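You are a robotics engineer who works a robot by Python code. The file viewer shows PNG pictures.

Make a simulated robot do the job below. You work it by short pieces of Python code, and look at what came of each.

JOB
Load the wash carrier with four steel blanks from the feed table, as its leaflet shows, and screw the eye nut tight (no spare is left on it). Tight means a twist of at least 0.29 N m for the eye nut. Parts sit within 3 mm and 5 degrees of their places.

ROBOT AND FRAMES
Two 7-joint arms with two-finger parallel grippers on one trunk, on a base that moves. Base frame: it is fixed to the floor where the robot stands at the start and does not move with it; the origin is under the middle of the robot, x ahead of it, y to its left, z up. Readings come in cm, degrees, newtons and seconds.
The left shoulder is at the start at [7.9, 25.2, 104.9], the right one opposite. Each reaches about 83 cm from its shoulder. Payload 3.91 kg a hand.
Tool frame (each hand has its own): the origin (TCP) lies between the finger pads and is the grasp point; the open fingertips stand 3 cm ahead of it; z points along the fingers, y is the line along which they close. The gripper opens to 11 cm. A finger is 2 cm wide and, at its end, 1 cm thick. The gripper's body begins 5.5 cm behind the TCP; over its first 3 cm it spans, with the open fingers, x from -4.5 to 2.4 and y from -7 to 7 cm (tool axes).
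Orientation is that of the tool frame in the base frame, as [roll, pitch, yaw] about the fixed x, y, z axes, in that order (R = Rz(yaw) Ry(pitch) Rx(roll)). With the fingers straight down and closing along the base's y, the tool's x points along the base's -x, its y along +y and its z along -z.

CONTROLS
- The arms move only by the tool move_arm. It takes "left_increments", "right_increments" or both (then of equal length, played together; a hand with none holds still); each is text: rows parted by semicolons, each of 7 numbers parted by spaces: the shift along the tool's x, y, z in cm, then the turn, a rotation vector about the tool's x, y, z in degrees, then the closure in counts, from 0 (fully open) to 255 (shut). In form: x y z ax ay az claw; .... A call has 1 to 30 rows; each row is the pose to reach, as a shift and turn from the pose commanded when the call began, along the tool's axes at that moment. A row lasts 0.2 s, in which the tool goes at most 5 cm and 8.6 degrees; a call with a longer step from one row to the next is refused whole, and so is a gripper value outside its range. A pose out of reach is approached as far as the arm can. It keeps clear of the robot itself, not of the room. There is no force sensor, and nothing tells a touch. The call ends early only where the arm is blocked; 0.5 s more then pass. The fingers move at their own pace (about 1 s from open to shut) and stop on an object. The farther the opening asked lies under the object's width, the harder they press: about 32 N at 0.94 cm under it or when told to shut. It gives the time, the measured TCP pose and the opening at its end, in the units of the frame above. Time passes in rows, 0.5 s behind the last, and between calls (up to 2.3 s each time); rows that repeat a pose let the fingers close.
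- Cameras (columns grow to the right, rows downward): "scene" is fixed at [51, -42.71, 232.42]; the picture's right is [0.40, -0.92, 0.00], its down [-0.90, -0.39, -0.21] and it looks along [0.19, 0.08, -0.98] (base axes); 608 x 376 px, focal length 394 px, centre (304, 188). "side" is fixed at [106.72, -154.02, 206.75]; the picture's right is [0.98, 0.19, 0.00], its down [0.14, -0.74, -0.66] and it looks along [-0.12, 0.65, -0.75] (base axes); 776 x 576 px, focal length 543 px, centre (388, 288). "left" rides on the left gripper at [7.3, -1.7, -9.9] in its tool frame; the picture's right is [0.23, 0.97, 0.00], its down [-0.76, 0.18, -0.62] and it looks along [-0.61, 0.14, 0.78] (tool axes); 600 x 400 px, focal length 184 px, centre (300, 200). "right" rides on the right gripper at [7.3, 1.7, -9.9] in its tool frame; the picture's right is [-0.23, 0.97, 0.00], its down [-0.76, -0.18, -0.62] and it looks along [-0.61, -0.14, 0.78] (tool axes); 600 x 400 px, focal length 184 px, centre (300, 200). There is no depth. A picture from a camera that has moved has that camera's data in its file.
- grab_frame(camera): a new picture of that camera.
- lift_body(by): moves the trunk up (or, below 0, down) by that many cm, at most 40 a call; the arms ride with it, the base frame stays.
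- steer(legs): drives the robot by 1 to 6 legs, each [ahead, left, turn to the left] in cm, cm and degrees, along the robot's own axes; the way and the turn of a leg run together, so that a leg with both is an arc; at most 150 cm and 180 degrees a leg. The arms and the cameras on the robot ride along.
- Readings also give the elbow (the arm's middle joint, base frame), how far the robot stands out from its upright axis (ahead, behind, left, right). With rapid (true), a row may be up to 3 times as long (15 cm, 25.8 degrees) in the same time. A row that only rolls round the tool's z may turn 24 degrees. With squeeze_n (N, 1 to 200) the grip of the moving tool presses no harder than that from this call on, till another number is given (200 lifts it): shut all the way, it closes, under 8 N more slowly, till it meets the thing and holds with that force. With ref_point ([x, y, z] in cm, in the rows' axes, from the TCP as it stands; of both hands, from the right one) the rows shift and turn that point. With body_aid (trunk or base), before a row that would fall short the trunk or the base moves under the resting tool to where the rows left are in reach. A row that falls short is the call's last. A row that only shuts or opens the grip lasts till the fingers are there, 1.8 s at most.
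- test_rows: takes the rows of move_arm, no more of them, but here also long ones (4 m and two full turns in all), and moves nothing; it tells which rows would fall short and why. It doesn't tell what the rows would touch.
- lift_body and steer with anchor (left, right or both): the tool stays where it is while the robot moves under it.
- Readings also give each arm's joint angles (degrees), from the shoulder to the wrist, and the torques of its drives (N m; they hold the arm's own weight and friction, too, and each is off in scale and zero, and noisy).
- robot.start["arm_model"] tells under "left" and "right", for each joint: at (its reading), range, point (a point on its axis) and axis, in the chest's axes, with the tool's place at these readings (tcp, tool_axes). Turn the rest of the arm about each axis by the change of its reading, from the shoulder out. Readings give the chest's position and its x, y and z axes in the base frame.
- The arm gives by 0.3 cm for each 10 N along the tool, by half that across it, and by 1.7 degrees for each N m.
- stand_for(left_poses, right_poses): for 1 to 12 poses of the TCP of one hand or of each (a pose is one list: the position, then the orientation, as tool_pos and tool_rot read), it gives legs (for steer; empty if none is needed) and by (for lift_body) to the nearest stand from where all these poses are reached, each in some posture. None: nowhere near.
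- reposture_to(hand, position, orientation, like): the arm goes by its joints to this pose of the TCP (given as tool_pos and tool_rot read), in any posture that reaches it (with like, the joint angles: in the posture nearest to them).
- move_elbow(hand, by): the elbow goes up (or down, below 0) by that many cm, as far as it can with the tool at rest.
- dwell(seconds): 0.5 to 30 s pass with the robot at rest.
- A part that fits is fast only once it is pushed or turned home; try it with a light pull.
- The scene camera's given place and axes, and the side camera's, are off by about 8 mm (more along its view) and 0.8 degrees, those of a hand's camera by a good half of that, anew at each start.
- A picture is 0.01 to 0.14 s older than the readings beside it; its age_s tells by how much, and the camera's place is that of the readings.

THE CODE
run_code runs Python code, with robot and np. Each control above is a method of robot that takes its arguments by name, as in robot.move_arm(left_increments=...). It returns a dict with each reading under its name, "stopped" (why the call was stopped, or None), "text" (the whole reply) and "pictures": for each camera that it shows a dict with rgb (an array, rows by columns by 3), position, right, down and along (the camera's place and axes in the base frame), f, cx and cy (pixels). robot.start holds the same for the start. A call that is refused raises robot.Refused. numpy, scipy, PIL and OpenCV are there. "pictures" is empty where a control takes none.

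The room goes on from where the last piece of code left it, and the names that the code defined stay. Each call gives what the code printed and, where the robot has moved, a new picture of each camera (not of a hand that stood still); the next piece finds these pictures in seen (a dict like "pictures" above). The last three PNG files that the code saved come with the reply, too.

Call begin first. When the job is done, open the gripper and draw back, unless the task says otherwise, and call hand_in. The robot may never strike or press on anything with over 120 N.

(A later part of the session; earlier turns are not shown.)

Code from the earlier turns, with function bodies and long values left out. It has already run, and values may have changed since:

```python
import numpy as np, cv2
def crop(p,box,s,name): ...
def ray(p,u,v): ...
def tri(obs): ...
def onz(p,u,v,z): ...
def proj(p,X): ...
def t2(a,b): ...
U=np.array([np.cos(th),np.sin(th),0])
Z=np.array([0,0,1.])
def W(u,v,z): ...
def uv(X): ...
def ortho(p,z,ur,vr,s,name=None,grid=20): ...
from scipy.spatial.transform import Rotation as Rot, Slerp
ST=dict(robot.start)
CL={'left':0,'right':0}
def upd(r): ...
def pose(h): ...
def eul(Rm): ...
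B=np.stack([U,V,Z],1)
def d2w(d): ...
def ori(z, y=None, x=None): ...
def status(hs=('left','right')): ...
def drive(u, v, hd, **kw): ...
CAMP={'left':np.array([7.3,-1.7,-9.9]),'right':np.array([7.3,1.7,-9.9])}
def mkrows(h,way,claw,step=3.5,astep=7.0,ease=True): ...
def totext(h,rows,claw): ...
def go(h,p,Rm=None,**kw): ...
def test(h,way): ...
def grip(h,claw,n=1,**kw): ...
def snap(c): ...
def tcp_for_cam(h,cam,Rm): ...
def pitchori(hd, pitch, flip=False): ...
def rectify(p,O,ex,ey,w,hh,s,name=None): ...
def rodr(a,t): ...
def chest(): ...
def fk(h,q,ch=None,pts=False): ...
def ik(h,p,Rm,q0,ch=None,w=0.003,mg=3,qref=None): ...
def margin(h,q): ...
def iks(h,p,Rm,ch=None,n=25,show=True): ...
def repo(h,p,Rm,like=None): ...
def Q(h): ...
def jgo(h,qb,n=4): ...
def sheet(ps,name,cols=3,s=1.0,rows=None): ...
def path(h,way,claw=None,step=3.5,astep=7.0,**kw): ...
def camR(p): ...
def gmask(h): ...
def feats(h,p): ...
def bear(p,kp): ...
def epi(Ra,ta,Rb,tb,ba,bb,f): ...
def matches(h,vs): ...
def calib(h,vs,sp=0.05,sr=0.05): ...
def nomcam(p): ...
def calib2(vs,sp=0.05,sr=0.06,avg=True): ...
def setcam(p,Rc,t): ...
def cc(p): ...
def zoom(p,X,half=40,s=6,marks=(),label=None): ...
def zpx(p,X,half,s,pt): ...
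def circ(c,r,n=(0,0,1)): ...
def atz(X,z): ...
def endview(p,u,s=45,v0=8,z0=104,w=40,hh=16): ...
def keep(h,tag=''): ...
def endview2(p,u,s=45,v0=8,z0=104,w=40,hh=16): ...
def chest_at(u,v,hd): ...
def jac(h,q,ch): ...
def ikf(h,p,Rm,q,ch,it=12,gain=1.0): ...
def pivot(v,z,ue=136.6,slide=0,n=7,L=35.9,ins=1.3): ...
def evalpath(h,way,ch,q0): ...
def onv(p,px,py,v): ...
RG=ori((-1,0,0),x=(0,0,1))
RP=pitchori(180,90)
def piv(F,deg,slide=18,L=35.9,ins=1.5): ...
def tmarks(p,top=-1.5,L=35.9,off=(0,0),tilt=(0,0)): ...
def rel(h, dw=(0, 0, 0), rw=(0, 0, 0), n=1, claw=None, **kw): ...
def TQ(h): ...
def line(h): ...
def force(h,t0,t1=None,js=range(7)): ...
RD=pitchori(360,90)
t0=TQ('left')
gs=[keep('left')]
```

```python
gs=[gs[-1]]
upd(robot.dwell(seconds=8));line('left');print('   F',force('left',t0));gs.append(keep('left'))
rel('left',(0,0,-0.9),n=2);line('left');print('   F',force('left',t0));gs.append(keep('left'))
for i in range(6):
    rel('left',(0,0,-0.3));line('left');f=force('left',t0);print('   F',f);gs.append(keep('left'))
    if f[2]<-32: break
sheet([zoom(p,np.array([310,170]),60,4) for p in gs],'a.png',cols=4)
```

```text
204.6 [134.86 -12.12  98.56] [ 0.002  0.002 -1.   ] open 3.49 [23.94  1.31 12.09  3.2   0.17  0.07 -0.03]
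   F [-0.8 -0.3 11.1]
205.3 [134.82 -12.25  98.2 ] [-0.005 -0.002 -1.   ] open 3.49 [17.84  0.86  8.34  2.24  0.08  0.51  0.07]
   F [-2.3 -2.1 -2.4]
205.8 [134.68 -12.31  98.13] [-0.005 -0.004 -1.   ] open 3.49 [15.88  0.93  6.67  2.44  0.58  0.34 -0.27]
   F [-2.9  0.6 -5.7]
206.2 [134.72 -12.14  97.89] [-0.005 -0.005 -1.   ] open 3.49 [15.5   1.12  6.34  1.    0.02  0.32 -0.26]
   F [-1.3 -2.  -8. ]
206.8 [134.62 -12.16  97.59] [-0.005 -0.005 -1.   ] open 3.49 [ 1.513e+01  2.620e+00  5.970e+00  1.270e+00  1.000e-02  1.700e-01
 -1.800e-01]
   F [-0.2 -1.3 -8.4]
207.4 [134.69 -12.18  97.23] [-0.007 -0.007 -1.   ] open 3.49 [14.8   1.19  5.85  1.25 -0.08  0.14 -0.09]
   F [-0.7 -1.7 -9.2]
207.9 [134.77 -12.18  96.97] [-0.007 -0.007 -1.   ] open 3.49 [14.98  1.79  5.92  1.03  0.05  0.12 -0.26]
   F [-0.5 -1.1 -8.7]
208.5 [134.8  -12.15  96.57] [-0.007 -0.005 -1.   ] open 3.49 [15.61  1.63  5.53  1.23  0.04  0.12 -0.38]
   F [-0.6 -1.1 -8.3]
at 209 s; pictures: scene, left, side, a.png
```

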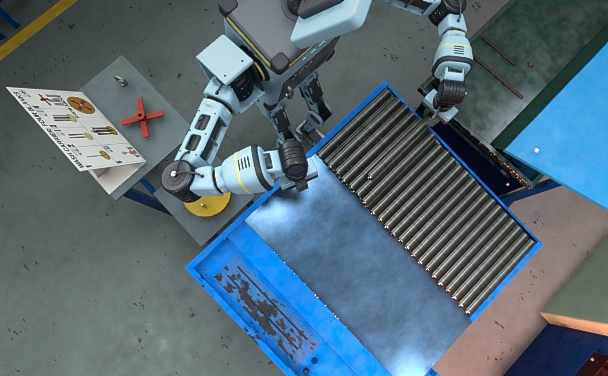

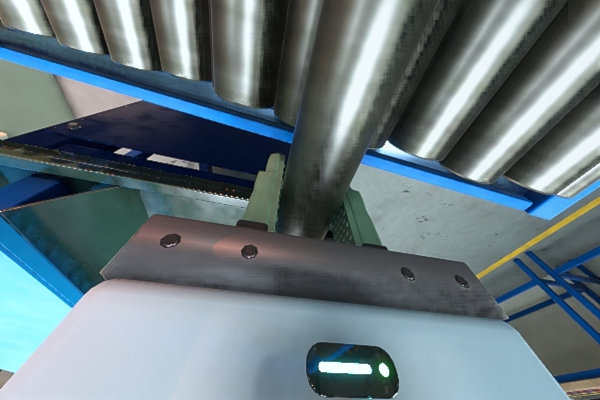

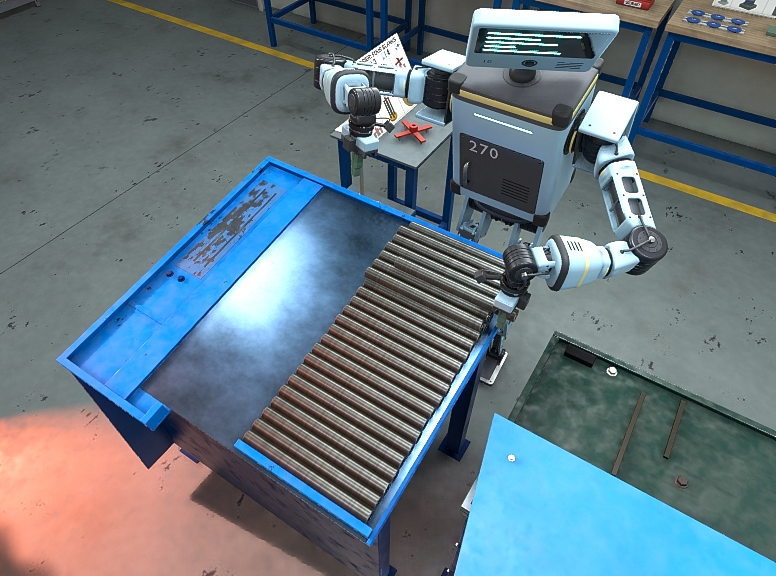

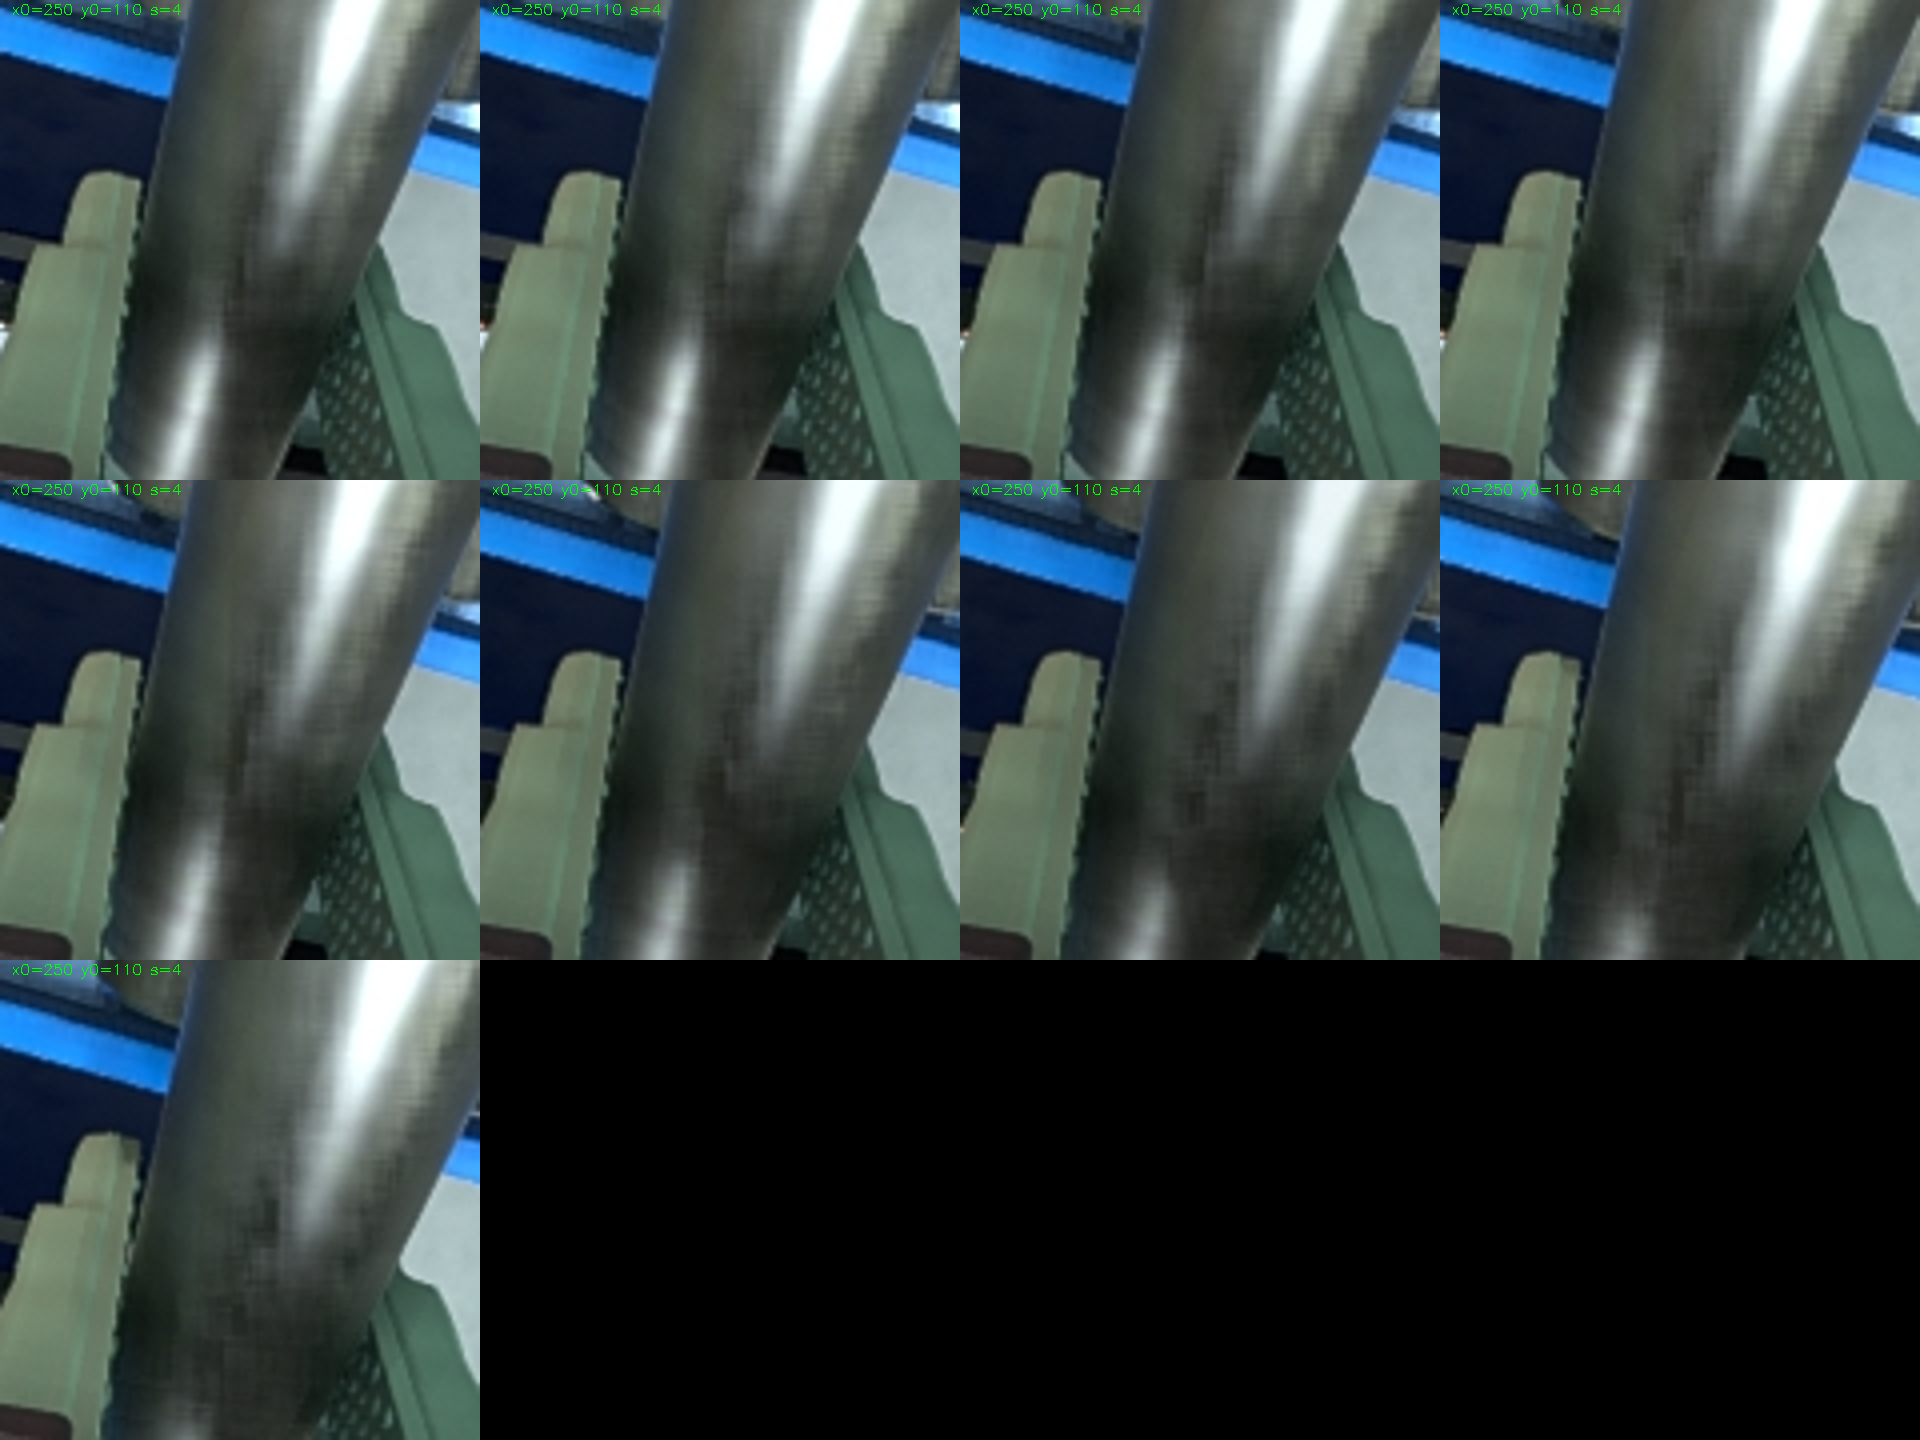

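```python
grip('left',110)
go('left',W(135.5,-12.28,110),RD,step=2.5)
def chest_m(u,v,hd,zc):
    t=(124.2-zc)/(124.2-106.02);ah=0.3+t*(6.38-0.3);pt=13+t*20
    Rz=Rot.from_euler('z',hd-22,degrees=True).as_matrix()
    return W(u,v,0)+Rz@np.array([ah,0,zc]),Rz@Rot.from_euler('y',pt,degrees=True).as_matrix()
def hori(hd,roll,pitch=0):
    # level fingers along heading hd; roll: 0 camera up, 90 camera to the hand's left, 180 camera down
    a,b,r=np.radians([hd,pitch,roll]);z=np.array([np.cos(a)*np.cos(b),np.sin(a)*np.cos(b),-np.sin(b)]);l=np.array([-np.sin(a),np.cos(a),0]);up=np.cross(z,l)
    return ori(z,x=np.cos(r)*up+np.sin(r)*l)
res=[]
for zc in (124,116,109):
  for ah in (46,52,58):
    ch=chest_m(110,-12.3+ah,270,zc)
    for sg in (1,-1):
        wl=[(W(108.5+31*np.cos(a),-12.3,96.5+31*np.sin(a)),hori(270,90-np.degrees(a))) for a in np.linspace(0,np.pi/2,5)]+[(W(108.5,-12.3,z),hori(270,45*sg)) for z in (127.5,132,120,108,98,88)]
        wr=[(W(108.5,-12.3,109.5),hori(270,180))]+[(W(108.5,-12.3,z),hori(270,180-45*sg)) for z in (109.5,114,102,90,80,70)]
        bl=max([evalpath('left',wl,ch,np.array(s,float)) for s in ([40,30,-30,100,90,-40,0],[40,30,-30,100,130,-60,90],[40,30,-30,100,-60,50,-90],[40,30,-30,100,30,-40,90],[40,30,-30,100,0,40,0])],key=lambda r:r[0])
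        br=max([evalpath('right',wr,ch,np.array(s,float)) for s in ([40,30,-30,100,-90,40,-90],[40,30,-30,100,90,-40,90],[40,30,-30,100,0,40,0],[40,30,-30,100,-30,40,-120],[40,30,-30,100,150,-40,30])],key=lambda r:r[0])
        print(zc,ah,sg,round(bl[0]),round(br[0]),[q.round(0) for q in bl[1][:1]+bl[1][-1:]],[q.round(0) for q in br[1][:1]+br[1][-1:]])
```

```text
124 46 1 0 14 [array([ -2.,  14.,  -1., 121., -16., -17., -62.]), array([ 35.,   7., -73.,  86., -69., -70., -41.])] [array([  68.,   17.,  -85.,  121.,  146.,   99., -102.]), array([ 35.,  -9., -80.,  28.,  95.,  68.,   5.])]
124 46 -1 0 15 [array([ -2.,  14.,  -1., 121., -16., -17., -62.]), array([  55.,    9.,  -99.,   86.,  -49.,  -88., -120.])] [array([ 57.,  15., -75., 121., -41., -92.,  69.]), array([ 38.,  -8., -89.,  28., -75., -70.,  96.])]
124 52 1 12 -3 [array([  9.,  14.,  -3., 111., -15., -18., -62.]), array([ 43.,   5., -73.,  76., -63., -67., -36.])] [array([ 72.,  17., -83., 111., 151.,  90., -98.]), array([ 39.,   4., -73.,  61., 106.,  62., -20.])]
124 52 -1 12 -2 [array([  9.,  14.,  -3., 111., -15., -18., -62.]), array([  63.,    6., -103.,   76.,  -41.,  -83., -113.])] [array([ 64.,  16., -75., 111., -34., -86.,  76.]), array([ 50.,   5., -92.,  61., -58., -72.,  75.])]
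124 58 1 24 -1 [array([ 21.,  23., -15., 100., -34., -21., -33.]), array([ 53.,   2., -79.,  63., -57., -64., -28.])] [array([ 124.,   -5., -141.,  100., -163.,   86.,  -37.]), array([ 130.,   -2., -138.,  103., -161.,   84.,    5.])]
124 58 -1 24 -1 [array([ 21.,  23., -15., 100., -34., -21., -33.]), array([  68.,    2., -105.,   63.,  -36.,  -76., -106.])] [array([ 124.,   -5., -141.,  100., -163.,   86.,  -37.]), array([ 130.,   -2., -138.,  103., -161.,   84.,  -85.])]
116 46 1 -4 14 [array([ 53.,  71., -69., 137., -43., -67.,  12.]), array([ 53.,  71., -69., 137., -43., -67.,  12.])] [array([ 44.,  -6., -50., 129., -49., -79.,  32.]), array([ 33.,   5., -65.,  71., -88., -62., 156.])]
116 46 -1 -4 14 [array([ 53.,  71., -69., 137., -43., -67.,  12.]), array([ 53.,  71., -69., 137., -43., -67.,  12.])] [array([ 44.,  -6., -50., 129., -49., -79.,  32.]), array([ 36.,   7., -71.,  71., -83., -66.,  67.])]
116 52 1 6 11 [array([ 19.,  25.,  -6., 127., -14., -34., -54.]), array([ 57.,  10., -77.,  96., -53., -77., -49.])] [array([  78.,   13.,  -69.,  120.,  153.,   95., -115.]), array([ 42.,   3., -67.,  61.,  97.,  60., -19.])]
116 52 -1 6 19 [array([ 19.,  25.,  -6., 127., -14., -34., -54.]), array([  87.,    8., -112.,   96.,  -26.,  -98., -114.])] [array([ 51.,  -4., -46., 120., -42., -75.,  37.]), array([ 44.,   3., -72.,  61., -79., -63.,  71.])]
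116 58 1 18 8 [array([ 29.,  25., -11., 116., -14., -33., -52.]), array([ 65.,   8., -79.,  85., -47., -73., -43.])] [array([  81.,   13.,  -68.,  109.,  156.,   86., -112.]), array([ 50.,  -3., -66.,  45.,  96.,  55., -11.])]
116 58 -1 18 22 [array([ 29.,  25., -11., 116., -14., -33., -52.]), array([  88.,    7., -109.,   85.,  -25.,  -87., -113.])] [array([ 89.,  16., -75., 109., -19., -88.,  76.]), array([  63.,   -1., -100.,   45.,  -52.,  -69.,   85.])]
109 46 1 -4 9 [] [array([ 65., -10., -52., 133., -45., -95.,  26.]), array([ 40.,  11., -68.,  91., -78., -66., 140.])]
109 46 -1 -4 11 [] [array([ 65., -10., -52., 133., -45., -95.,  26.]), array([ 42.,  12., -70.,  91., -77., -68.,  51.])]
109 52 1 1 13 [array([ 31.,  35.,  -8., 138.,  -9., -50., -49.]), array([ 89.,  12., -96., 109., -33., -99., -43.])] [array([ 71.,  -6., -47., 125., -37., -89.,  32.]), array([ 46.,   9., -65.,  84., -75., -61., 143.])]
109 52 -1 1 15 [array([ 31.,  35.,  -8., 138.,  -9., -50., -49.]), array([ 112.,    4., -119.,  109.,  -10., -109., -108.])] [array([ 71.,  -6., -47., 125., -37., -89.,  32.]), array([ 51.,  10., -71.,  84., -70., -67.,  54.])]
109 58 1 13 19 [array([ 42.,  35., -14., 127.,  -8., -47., -47.]), array([ 84.,  12., -86.,  99., -35., -86., -47.])] [array([106.,  15., -74., 114.,  -9., -96.,  73.]), array([ 61.,   8., -76.,  73., -63., -65., 150.])]
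109 58 -1 13 19 [array([ 42.,  35., -14., 127.,  -8., -47., -47.]), array([ 106.,    8., -111.,   99.,  -16.,  -96., -115.])] [array([ 75.,  -4., -43., 114., -32., -82.,  37.]), array([ 59.,   8., -73.,  73., -65., -64.,  59.])]
at 211 s; pictures: scene, left, side
```

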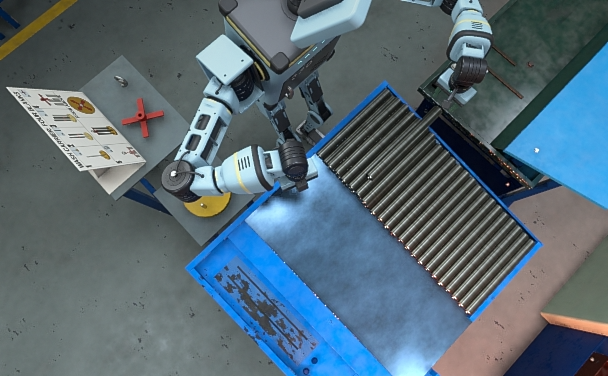

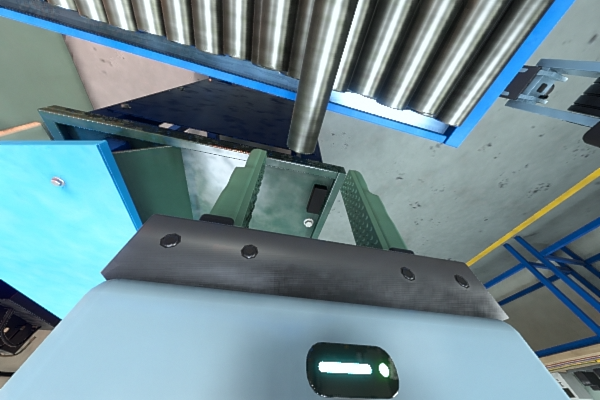

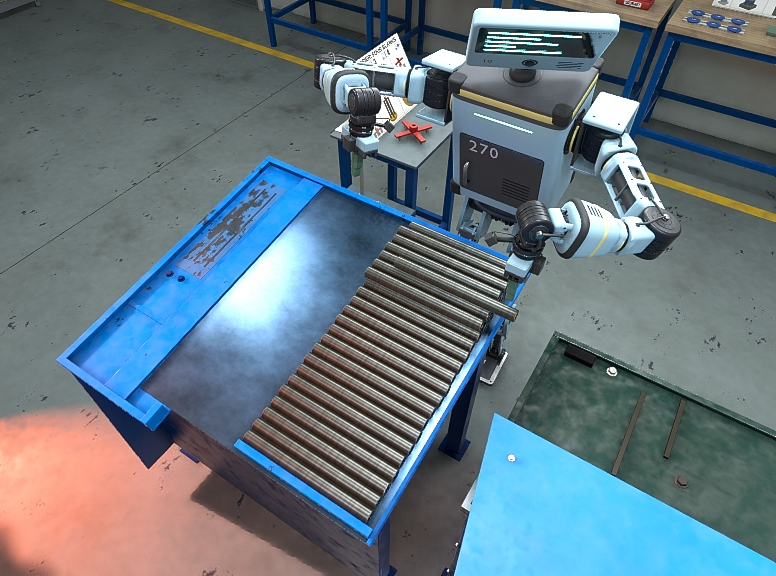

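```python
BOX={'feed':([35.5,-75,55],[134.5,10,94]),'row1':([94.5,-60,90],[131.3,8.2,95.2]),'row2':([94.4,-19,90],[131.2,2.3,98.2]),'green':([146,-60,0],[260,.5,84.5]),'cover':([143,-100,0],[260,-36,98]),
     'upper':([28.5,51.5,0],[70.6,99.6,77.8]),'leaf':([29,55,77],[48,98,104]),'low':([40,21,0],[70.5,51,55.7]),'rod':([54.6,35.05,55],[56.2,36.65,98.4]),'cross':([49,59,77],[68,78,83.6])}
def spheres(h,q,ch=None):
    p,Rm,P_=fk(h,q,ch,True);S_=[]
    for t in np.linspace(0.3,1,5): S_.append((P_[1]+(P_[3]-P_[1])*t,6.5,'upper'))
    for t in np.linspace(0.2,1,6): S_.append((P_[3]+(P_[5]-P_[3])*t,6.2 if t<0.9 else 5.5,'fore' if t<0.9 else 'wrist'))
    S_.append((p-13*Rm[:,2],4.3,'neck'))
    for y in(-5.2,0,5.2):
        for x in(-2.7,0.6): S_.append((p+Rm@np.array([x,y,-7.3]),1.9,'body'))
    S_.append((p+Rm@(CAMP[h]+[0.5,0,-1]),2.2,'cam'))
    return S_
def clear(h,q=None,ch=None,skip=()):
    q=Q(h) if q is None else q;best=[]
    for c,r,n in spheres(h,q,ch):
        c=B.T@c
        for k,(lo,hi) in BOX.items():
            if k in skip: continue
            best.append((round(float(np.linalg.norm(np.maximum(0,np.maximum(lo-c,c-hi)))-r),1),n,k))
    best.sort();out=[];seen_=set()
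    for b in best:
        if b[1:] not in seen_: out.append(b);seen_.add(b[1:])
        if len(out)==2: break
    return out
go('left',W(148,-2,114),pitchori(300,85))
go('right',W(96,-12.25,110),RP,claw=255)
go('right',W(98.5,-12.25,100.2),RP,step=2)
go('right',W(107.3,-12.25,100.2),RP,step=0.6)
line('right');a=keep('left')
path('right',[(W(105.5,-12.25,101),RP),(W(96,-8,112),RP),(W(88,0,114),pitchori(250,80))])
b=keep('right')
F=W(144.2,-12.28,97.45)
sheet([zoom(a,F,70,6,marks=[circ(F,1.72,U),circ(F,.95,U)]),zoom(b,F-35.9*U,70,6,marks=[circ(F-35.9*U,1.72,U)])],'a.png',cols=2)
print(clear('left'),clear('right'))
```

```text
220.6 [107.27 -12.38 100.07] [ 0.  0. -1.] open 0.0 [25.2  -0.99  8.81  0.37  0.17 -0.59 -0.04]
[(24.0, 'body', 'row2'), (26.1, 'cam', 'row2')] [(21.0, 'body', 'row2'), (23.7, 'cam', 'row2')]
at 224 s; pictures: scene, right, left, side, a.png
```

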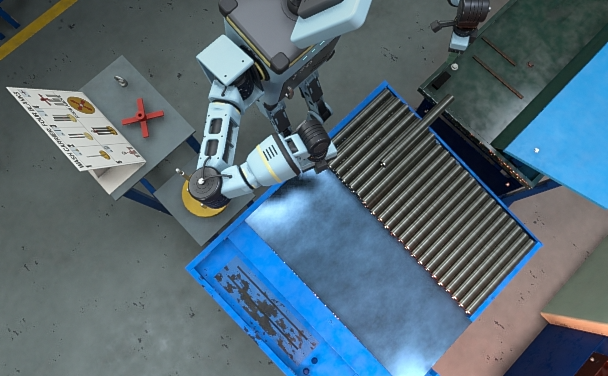

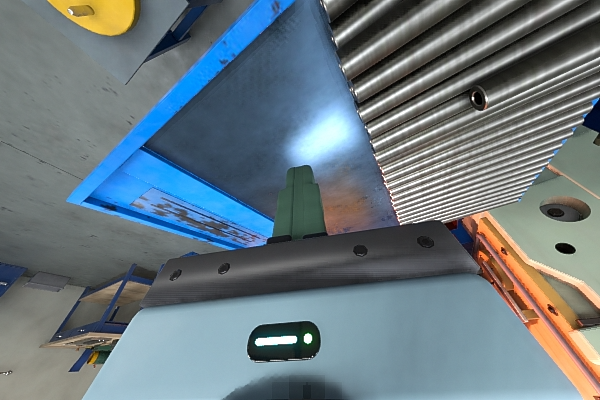

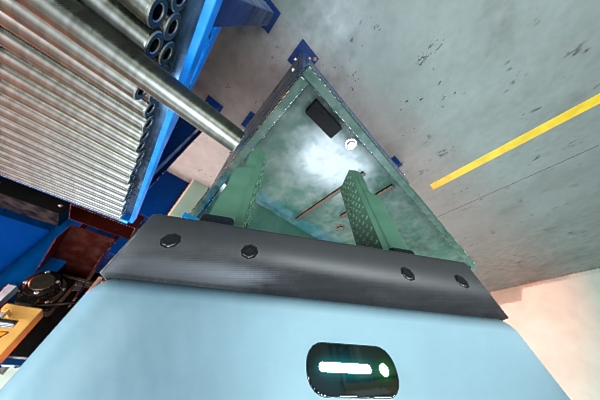

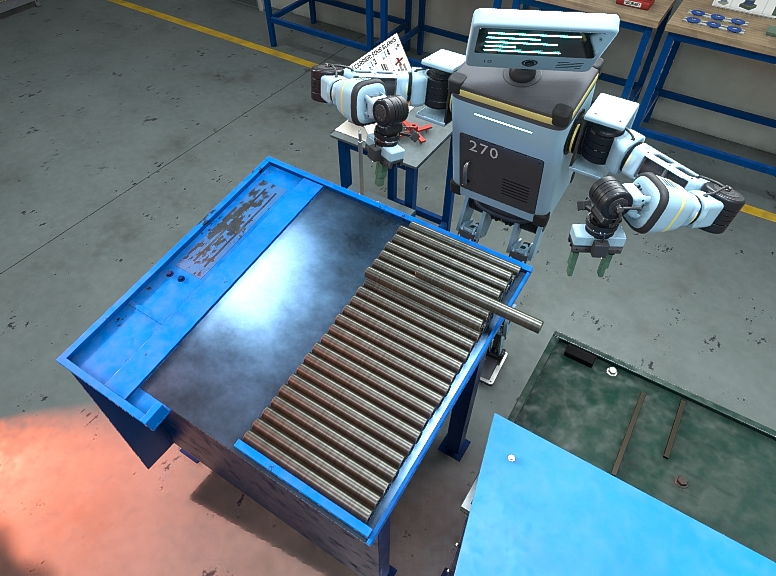

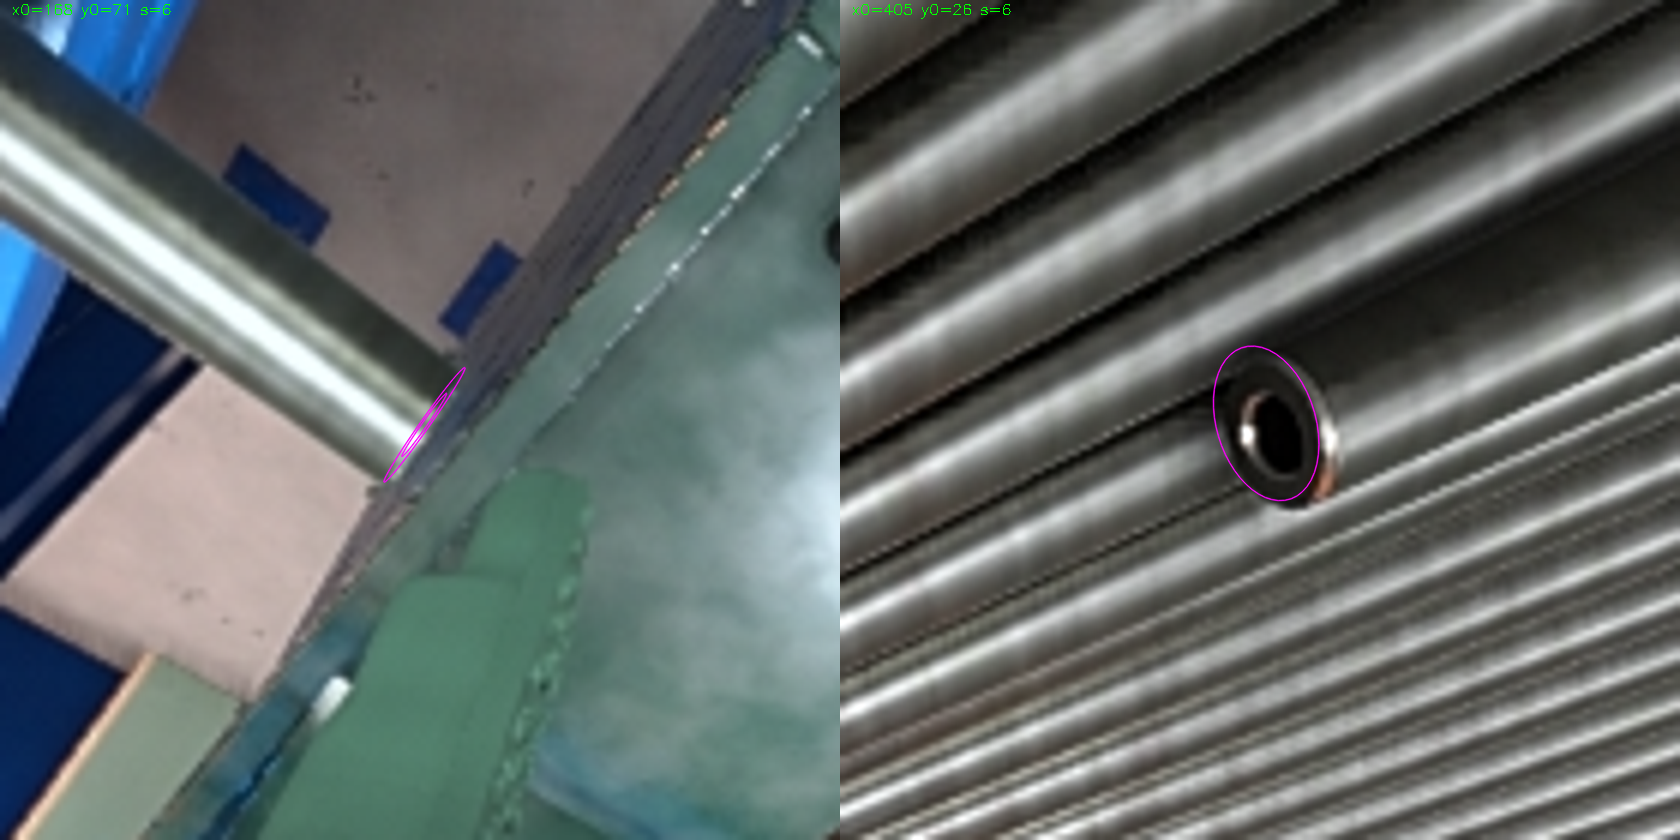

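```python
drive(135,90,270)
def RB(ah,lat,z):
    x,y,h=ST['robot x, y, heading'];c,s=np.cos(np.radians(h)),np.sin(np.radians(h));return np.array([x+ah*c-lat*s,y+ah*s+lat*c,z])
def HD(): return ST['robot x, y, heading'][2]+22
qL,e,_=ikf('left',RB(50,28,112),hori(HD()-15,90),[29,25,-11,116,-14,-33,-52],chest(),it=30);print(qL.round(),e)
qR,e,_=ikf('right',RB(52,-18,120),hori(HD(),180),[89,16,-75,109,-19,-88,76],chest(),it=30);print(qR.round(),e)
def jpath(h,qb,n=9):
    qa=Q(h)
    for t in np.linspace(0,1,n):
        q=qa+(qb-qa)*t;a,b,pts=fk(h,q,pts=True);print(q.round(0),uv(a),(B.T@b[:,2]).round(2),clear(h,q)[0])
jpath('left',qL);jpath('right',qR)
```

```text
[ 18.  46. -11. 129.   8. -33. -50.] 2.3061788598151462e-11
[ 77.  46. -70. 131. -11. -81.  78.] 1.0105850663587841e-11
[ 100.   71.  -71.  120.   93. -104.   78.] [171.17  52.29 114.08] [ 0.05 -0.07 -1.  ] (55.5, 'body', 'feed')
[ 90.  68. -63. 121.  82. -96.  62.] [168.31  48.31 112.2 ] [-0.01 -0.26 -0.97] (51.9, 'body', 'feed')
[ 80.  65. -56. 122.  72. -87.  46.] [165.37  44.9  110.96] [-0.09 -0.43 -0.9 ] (49.3, 'body', 'feed')
[ 69.  62. -48. 123.  61. -78.  30.] [162.71  42.18 110.4 ] [-0.18 -0.59 -0.79] (47.6, 'body', 'feed')
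[ 59.  59. -41. 124.  50. -69.  14.] [160.73  40.22 110.43] [-0.26 -0.72 -0.65] (46.6, 'body', 'feed')
[ 49.  56. -33. 126.  40. -60.  -2.] [159.75  39.04 110.86] [-0.31 -0.82 -0.48] (45.9, 'body', 'feed')
[ 39.  52. -26. 127.  29. -51. -18.] [159.91  38.69 111.44] [-0.33 -0.89 -0.31] (45.6, 'body', 'feed')
[ 28.  49. -18. 128.  18. -42. -34.] [161.14  39.19 111.88] [-0.31 -0.94 -0.15] (45.9, 'body', 'feed')
[ 18.  46. -11. 129.   8. -33. -50.] [163.14  40.58 112.  ] [-0.27 -0.96  0.  ] (47.3, 'body', 'feed')
[109.  57. -80. 131. -87. 100. -86.] [111.02  54.85 114.  ] [-0.06 -0.17 -0.98] (36.0, 'upper', 'leaf')
[105.  55. -79. 131. -77.  77. -66.] [119.88  56.71 113.49] [ 0.37 -0.05 -0.93] (35.7, 'upper', 'leaf')
[101.  54. -78. 131. -68.  55. -45.] [127.32  58.37 116.47] [ 0.73  0.05 -0.69] (35.4, 'upper', 'leaf')
[ 97.  52. -76. 131. -58.  32. -25.] [132.13  58.22 121.69] [ 0.94  0.05 -0.33] (35.2, 'upper', 'leaf')
[ 93.  51. -75. 131. -49.   9.  -4.] [133.75  55.48 127.08] [ 0.99 -0.09  0.04] (34.9, 'upper', 'leaf')
[ 89.  50. -74. 131. -39. -13.  16.] [132.27  50.55 130.47] [ 0.88 -0.36  0.31] (33.8, 'upper', 'cross')
[ 85.  48. -73. 131. -30. -36.  37.] [128.36  44.88 130.36] [ 0.65 -0.66  0.38] (32.5, 'upper', 'cross')
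[ 81.  47. -71. 131. -20. -59.  57.] [122.98  40.44 126.51] [ 0.33 -0.91  0.26] (31.2, 'upper', 'cross')
[ 77.  46. -70. 131. -11. -81.  78.] [117.13  38.98 120.  ] [-0.01 -1.    0.  ] (30.0, 'upper', 'cross')
at 228 s; pictures: scene, right, left, side
```

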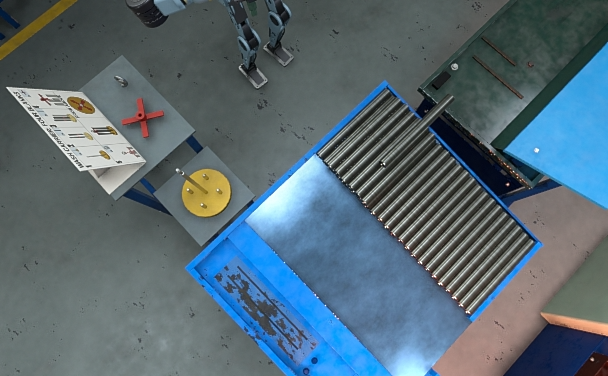

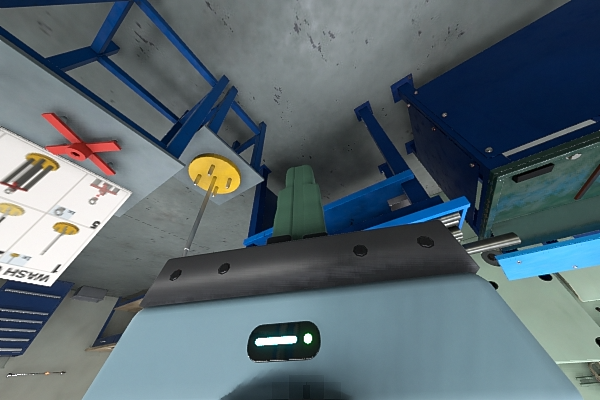

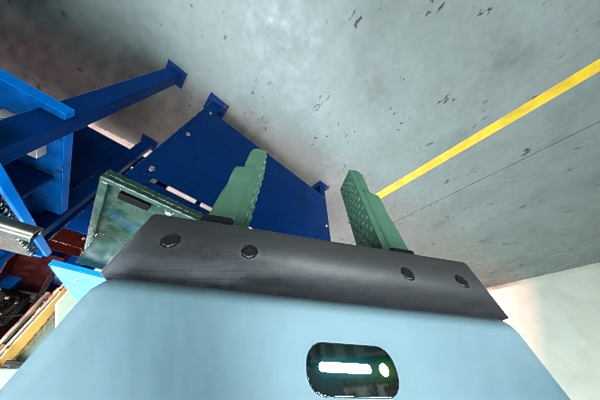

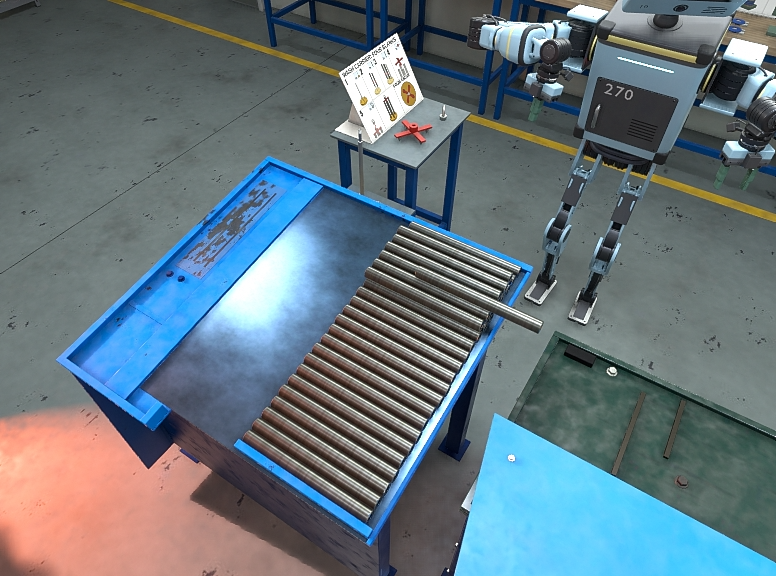

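```python
jgo('left',qL,3);jgo('right',qR,4)
upd(robot.lift_body(by=-8));status()
go('left',RB(54,30,110),hori(HD()-15,90));go('right',RB(50,-18,116),hori(HD(),180),claw=0);status()
def pivL(F,deg,ins0=2.7,ins1=5.9,yaw0=20,L=35.9):
    t=deg/90;a=np.radians(deg);d=np.array([np.cos(a),0,np.sin(a)]);nn=np.array([-np.sin(a),0,np.cos(a)])
    s=np.clip((deg-60)/30,0,1)
    E=np.array([F[0]-L,F[1],F[2]-1.5]);c=E+1.5*nn+(L-ins0-(ins1-ins0)*s)*d
    y=np.radians(yaw0*(1-np.clip((deg-15)/45,0,1)))
    z=np.array([0,-np.cos(y),0])-np.sin(y)*d
    return (W(*c),ori(z,x=d))
FT=np.array([144.1,-12.28,97.47])
ch=chest_at(110,46,270)
way=[(pivL(FT,0)[0]-8*pivL(FT,0)[1][:,2]+8*Z,pivL(FT,0)[1]),(pivL(FT,0)[0]-8*pivL(FT,0)[1][:,2],pivL(FT,0)[1])]+[pivL(FT,d) for d in range(0,91,15)]
m,qs,el=evalpath('left',way,ch,Q('left'));print(m)
for q,e in zip(qs,el): print(q.round(),e,clear('left',q,ch))
m,qs,el=evalpath('right',[(W(108,-4,109),hori(270,180)),(W(108,-12.3,109),hori(270,180)),(W(108,-12.3,109),hori(270,225))],ch,Q('right'));print(m)
for q,e in zip(qs,el): print(q.round(),e,clear('right',q,ch))
```

```text
[ 73.  63. -51. 123.  65. -81.  35.] [ 71.5  62.5 -49.1 122.7  64.3 -81.1  34.9]
[ 46.  55. -31. 126.  36. -57.  -7.] [ 56.2  61.6 -45.  125.9  34.5 -51.1   2. ]
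[ 18.  46. -11. 129.   8. -33. -50.] [ 30.2  64.  -31.6 129.  -16.2 -34.1 -12.4]
[101.  54. -78. 131. -68.  54. -45.] [ 98.   53.3 -73.7 130.8 -69.2  56.9 -44.2]
[ 93.  51. -75. 131. -49.   9.  -4.] [ 92.6  51.2 -74.4 130.8 -50.   10.   -3.1]
[ 85.  48. -73. 131. -30. -36.  37.] [ 99.5  50.3 -88.3 131.3 -35.7 -41.5  49.7]
[ 77.  46. -70. 131. -11. -81.  78.] [ 93.6  47.7 -88.5 131.   -7.6 -83.3  90. ]
t 242.3 robot uv [135.59  90.84] head_uv -90.5 trunk [-41.3, 10.1] out [55.0, 28.5, 62.2, 46.4] chest [135.19  86.67 115.88]
left p [163.12  40.47 104.11] x [ 0.964 -0.267  0.002] y [-0.003 -0.003  1.   ] z [-0.267 -0.964 -0.003] open 6.22 
   q [28.3, 61.9, -15.4, 137.1, -9.4, -35.5, -22.4] tq [8.59, 9.09, 6.69, 3.77, -0.5, 0.39, -0.08] elbow [189.23  80.8   98.91]
right p [116.96  39.04 112.01] x [ 0.003  0.002 -1.   ] y [ 1.    -0.009  0.003] z [-0.009 -1.    -0.002] open 0.0 
   q [59.2, 27.1, -35.2, 138.9, -16.1, -80.3, 43.9] tq [16.15, 1.2, 4.95, 3.37, -0.61, 1.12, -0.03] elbow [96.1  65.98 91.18]
t 244.9 robot uv [135.59  90.84] head_uv -90.5 trunk [-41.3, 10.1] out [57.1, 28.5, 63.4, 45.1] chest [135.19  86.66 115.88]
left p [165.02  36.74 109.74] x [ 0.964 -0.267  0.002] y [-0.     0.006  1.   ] z [-0.267 -0.964  0.005] open 6.22 
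   q [44.3, 67.0, -20.1, 131.7, 4.6, -35.0, -25.3] tq [10.26, 9.73, 7.65, 2.62, -0.32, 0.35, -0.06] elbow [190.61  77.53 102.75]
right p [117.26  41.12 116.17] x [-0.002 -0.003 -1.   ] y [ 1.    -0.005 -0.002] z [-0.005 -1.     0.003] open 9.47 
   q [64.9, 24.8, -33.4, 143.2, -11.7, -89.1, 39.3] tq [17.0, 0.95, 4.82, 2.3, -0.44, 1.1, -0.13] elbow [97.17 63.36 92.41]
14.21478579207053
[ 12.  72.   4. 130.  -8. -17. -12.] [166.6   39.5  104.63] [(9.6, 'body', 'feed'), (11.2, 'body', 'row2')]
[ 12.  59.  -2. 123. -18.  -9. -17.] [163.4   41.19  97.71] [(6.0, 'body', 'green'), (7.7, 'body', 'feed')]
[ 39.  57. -25. 112. -15. -13. -18.] [162.06  32.99  96.97] [(5.0, 'body', 'feed'), (6.0, 'body', 'green')]
[ 67.  70. -48. 121.   5. -26. -33.] [165.42  29.66 106.45] [(7.8, 'body', 'feed'), (8.5, 'body', 'row2')]
[ 89.  65. -58. 126.  17. -50. -53.] [163.88  24.54 109.24] [(10.8, 'body', 'row2'), (13.3, 'body', 'row1')]
[103.  51. -61. 126.  17. -72. -67.] [159.1   17.34 111.47] [(15.5, 'body', 'row2'), (17.4, 'fore', 'row2')]
[114.  36. -68. 121.  11. -87. -79.] [152.22  11.5  115.21] [(17.9, 'fore', 'row2'), (19.8, 'fore', 'feed')]
[121.  22. -75. 113.  11. -92. -89.] [144.74   8.39 119.06] [(18.2, 'fore', 'row2'), (19.1, 'upper', 'row2')]
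[126.   9. -82. 102.  12. -94. -97.] [137.26   7.39 121.7 ] [(18.3, 'upper', 'row2'), (18.7, 'fore', 'row2')]
18.80651297586232
[ 62.   4. -56. 125. -40. -87.  46.] [84.67 18.84 89.16] [(1.6, 'fore', 'feed'), (2.3, 'upper', 'feed')]
[ 68.   5. -52. 111. -34. -77.  51.] [84.05 15.93 91.84] [(-1.9, 'fore', 'feed'), (-0.7, 'fore', 'row1')]
[ 79.  12. -63. 111. -27. -84.  18.] [80.38 12.49 96.49] [(-3.0, 'upper', 'feed'), (-1.0, 'fore', 'feed')]
at 245 s; pictures: scene, right, left, side
```

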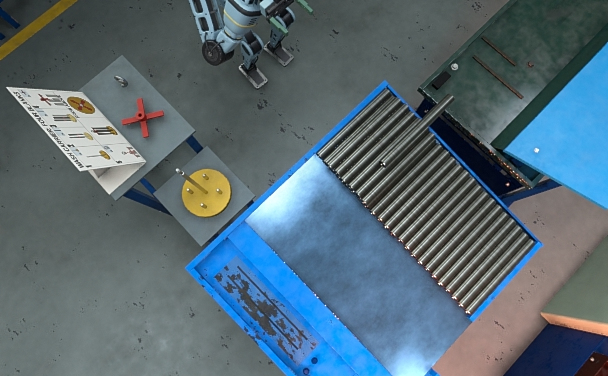

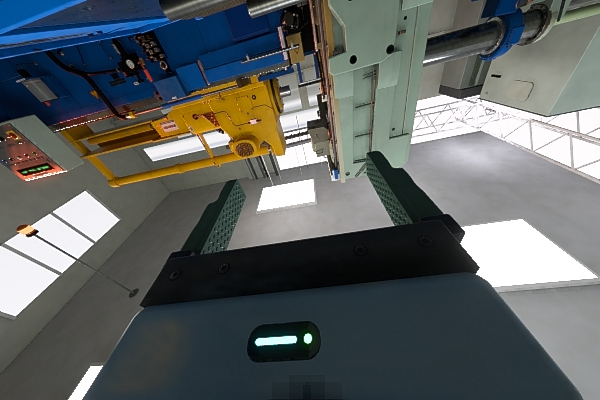

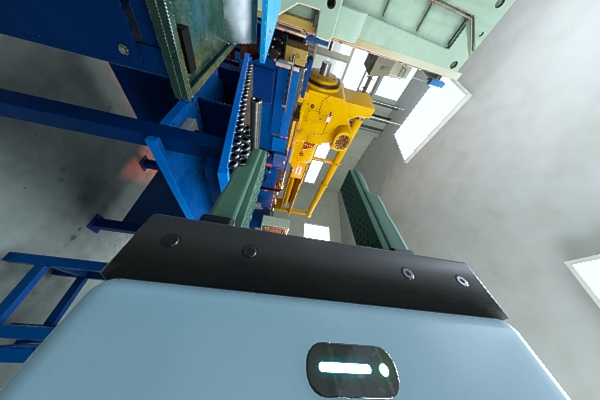

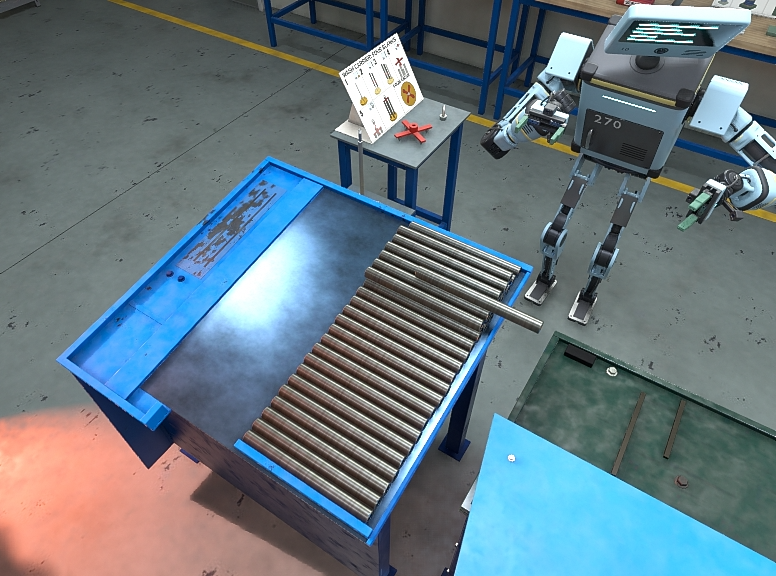

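```python
go('right',RB(56,-14,114),hori(HD(),180),claw=0)
upd(robot.move_elbow(hand='right',by=22));status(('right',))
for ah,lat,z,ro in [(52,-2,109,180),(60,-2,109,180),(60,-2,109,225),(60,-2,113,225)]:
    go('right',RB(ah,lat,z),hori(HD(),ro));print(Q('right'),uv(ST['right_elbow'])-uv(RB(0,0,0)))
```

```text
t 248.1 robot uv [135.59  90.84] head_uv -90.5 trunk [-41.3, 10.1] out [59.1, 28.6, 63.4, 50.6] chest [135.13  86.78 115.98]
right p [121.21  34.97 113.96] x [-0.003 -0.004 -1.   ] y [ 1.    -0.009 -0.003] z [-0.009 -1.     0.004] open 11.01 
   q [114.9, 40.0, -91.7, 128.7, -1.8, -88.7, 91.2] tq [20.25, -0.09, 8.51, -1.01, -0.66, 0.02, -0.11] elbow [ 90.55  57.79 114.57]
[ 110.    16.8  -95.9  121.8   -7.3 -105.6   94. ] [-32.5  -38.42 111.5 ]
[110.8  17.5 -95.2 108.1  -6.1 -91.1  95.1] [-33.11 -38.4  111.83]
[ 123.1   14.7 -108.5  107.5    2.6  -91.2   62.4] [-31.68 -38.59 118.23]
[ 127.8   16.  -105.1  109.1    7.5  -90.6   60. ] [-32.2  -38.24 120.51]
at 253 s; pictures: scene, right, side
```

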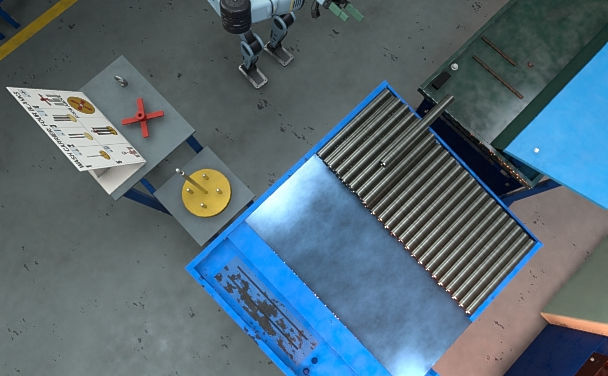

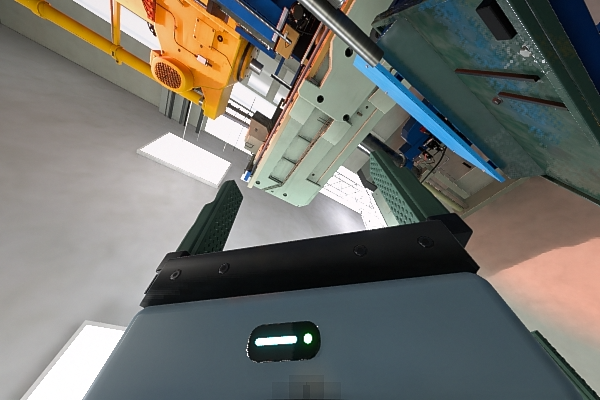

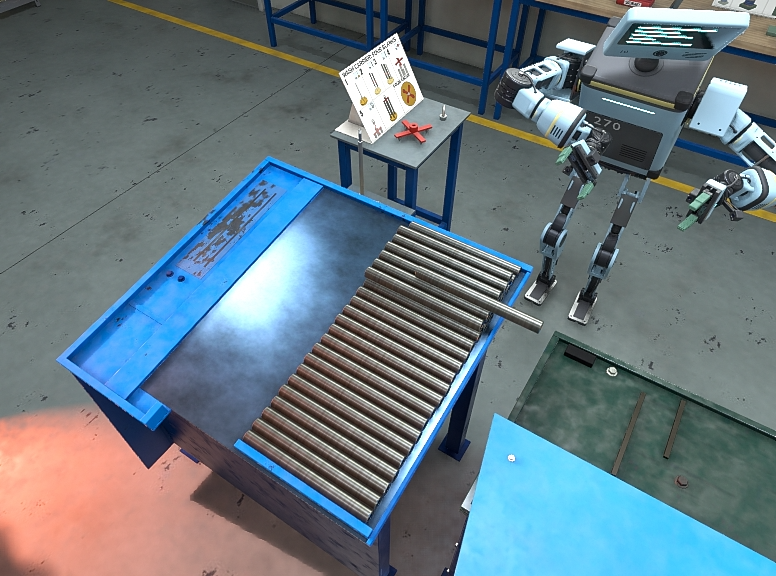

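```python
def rel2(dl,dr=None,rl=(0,0,0),rr=(0,0,0),n=1,smooth=True,hold=0,cl=None,cr=None,**kw):
    # both hands: shifts (uvz cm) and turns (uvz rotvec deg) from the commanded poses
    dr=dl if dr is None else dr;txt={}
    ts=np.arange(1,n+1)/n
    if smooth and n>3: ts=0.5*(ts*ts*(3-2*ts))+0.5*ts
    ts=list(ts)+[1.0]*hold
    for h,dw,rw,c in(('left',dl,rl,cl),('right',dr,rr,cr)):
        if c is not None: CL[h]=c
        R0=pose(h)[1];d=R0.T@B@np.array(dw,float);rv=R0.T@B@np.array(rw,float)
        txt[h+'_increments']='; '.join(' '.join('%.3f'%x for x in [*(d*t),*(rv*t)])+' %d'%CL[h] for t in ts)
    return upd(robot.move_arm(**txt,**kw))
def both():
    pl,pr=uv(pose('left')[0]),uv(pose('right')[0])
    print(ST['clock'],'L',pl,'R',pr,'d',(pl-pr).round(2),'open',ST['left_opening'],ST['right_opening'],'tq7',TQ('left')[6],TQ('right')[6],'chest z',ST['chest position'][2])
go('right',RB(60,-2,109),hori(HD(),180))
path('left',[(RB(60,20,120),hori(HD(),45)),(RB(60,-2,127),hori(HD(),0))]);both();print(Q('left'),Q('right'))
fw=B.T@pose('left')[1][:,2]
r=rel2((0,0,0),rl=fw*45,rr=-fw*45,n=15);both();status()
```

```text
257.9 L [133.12  30.74 127.44] R [133.07  30.84 109.03] d [ 0.05 -0.1  18.41] open 6.22 11.01 tq7 -0.08 -0.1 chest z 115.53
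[ 118.7    8.6  -71.1   99.3    5.4  -92.3 -108.5] [111.4  17.2 -95.  107.7  -5.9 -91.2  94.5]
261.5 L [132.99  30.68 127.24] R [133.13  30.82 109.02] d [-0.14 -0.14 18.22] open 6.22 11.01 tq7 0.02 -0.02 chest z 115.04
t 261.5 robot uv [135.59  90.84] head_uv -90.5 trunk [-40.8, 10.7] out [63.2, 28.9, 34.1, 37.2] chest [135.2   86.4  115.04]
left p [132.99  30.68 127.24] x [-0.703  0.005  0.711] y [-0.711  0.005 -0.703] z [-0.007 -1.     0.   ] open 6.22 
   q [131.3, 11.1, -83.7, 99.3, 16.1, -90.0, -141.1] tq [18.39, 0.49, 8.22, -2.2, -0.79, 0.11, 0.02] elbow [163.46  52.36 122.85]
right p [133.13  30.82 109.02] x [-0.707 -0.002 -0.707] y [ 0.707 -0.008 -0.707] z [-0.004 -1.     0.007] open 11.01 
   q [125.0, 14.8, -108.6, 108.1, 3.2, -91.3, 63.0] tq [23.11, 0.19, 8.53, -2.37, -0.73, -0.5, -0.02] elbow [103.87  52.34 118.35]
at 262 s; pictures: scene, right, left, side
```

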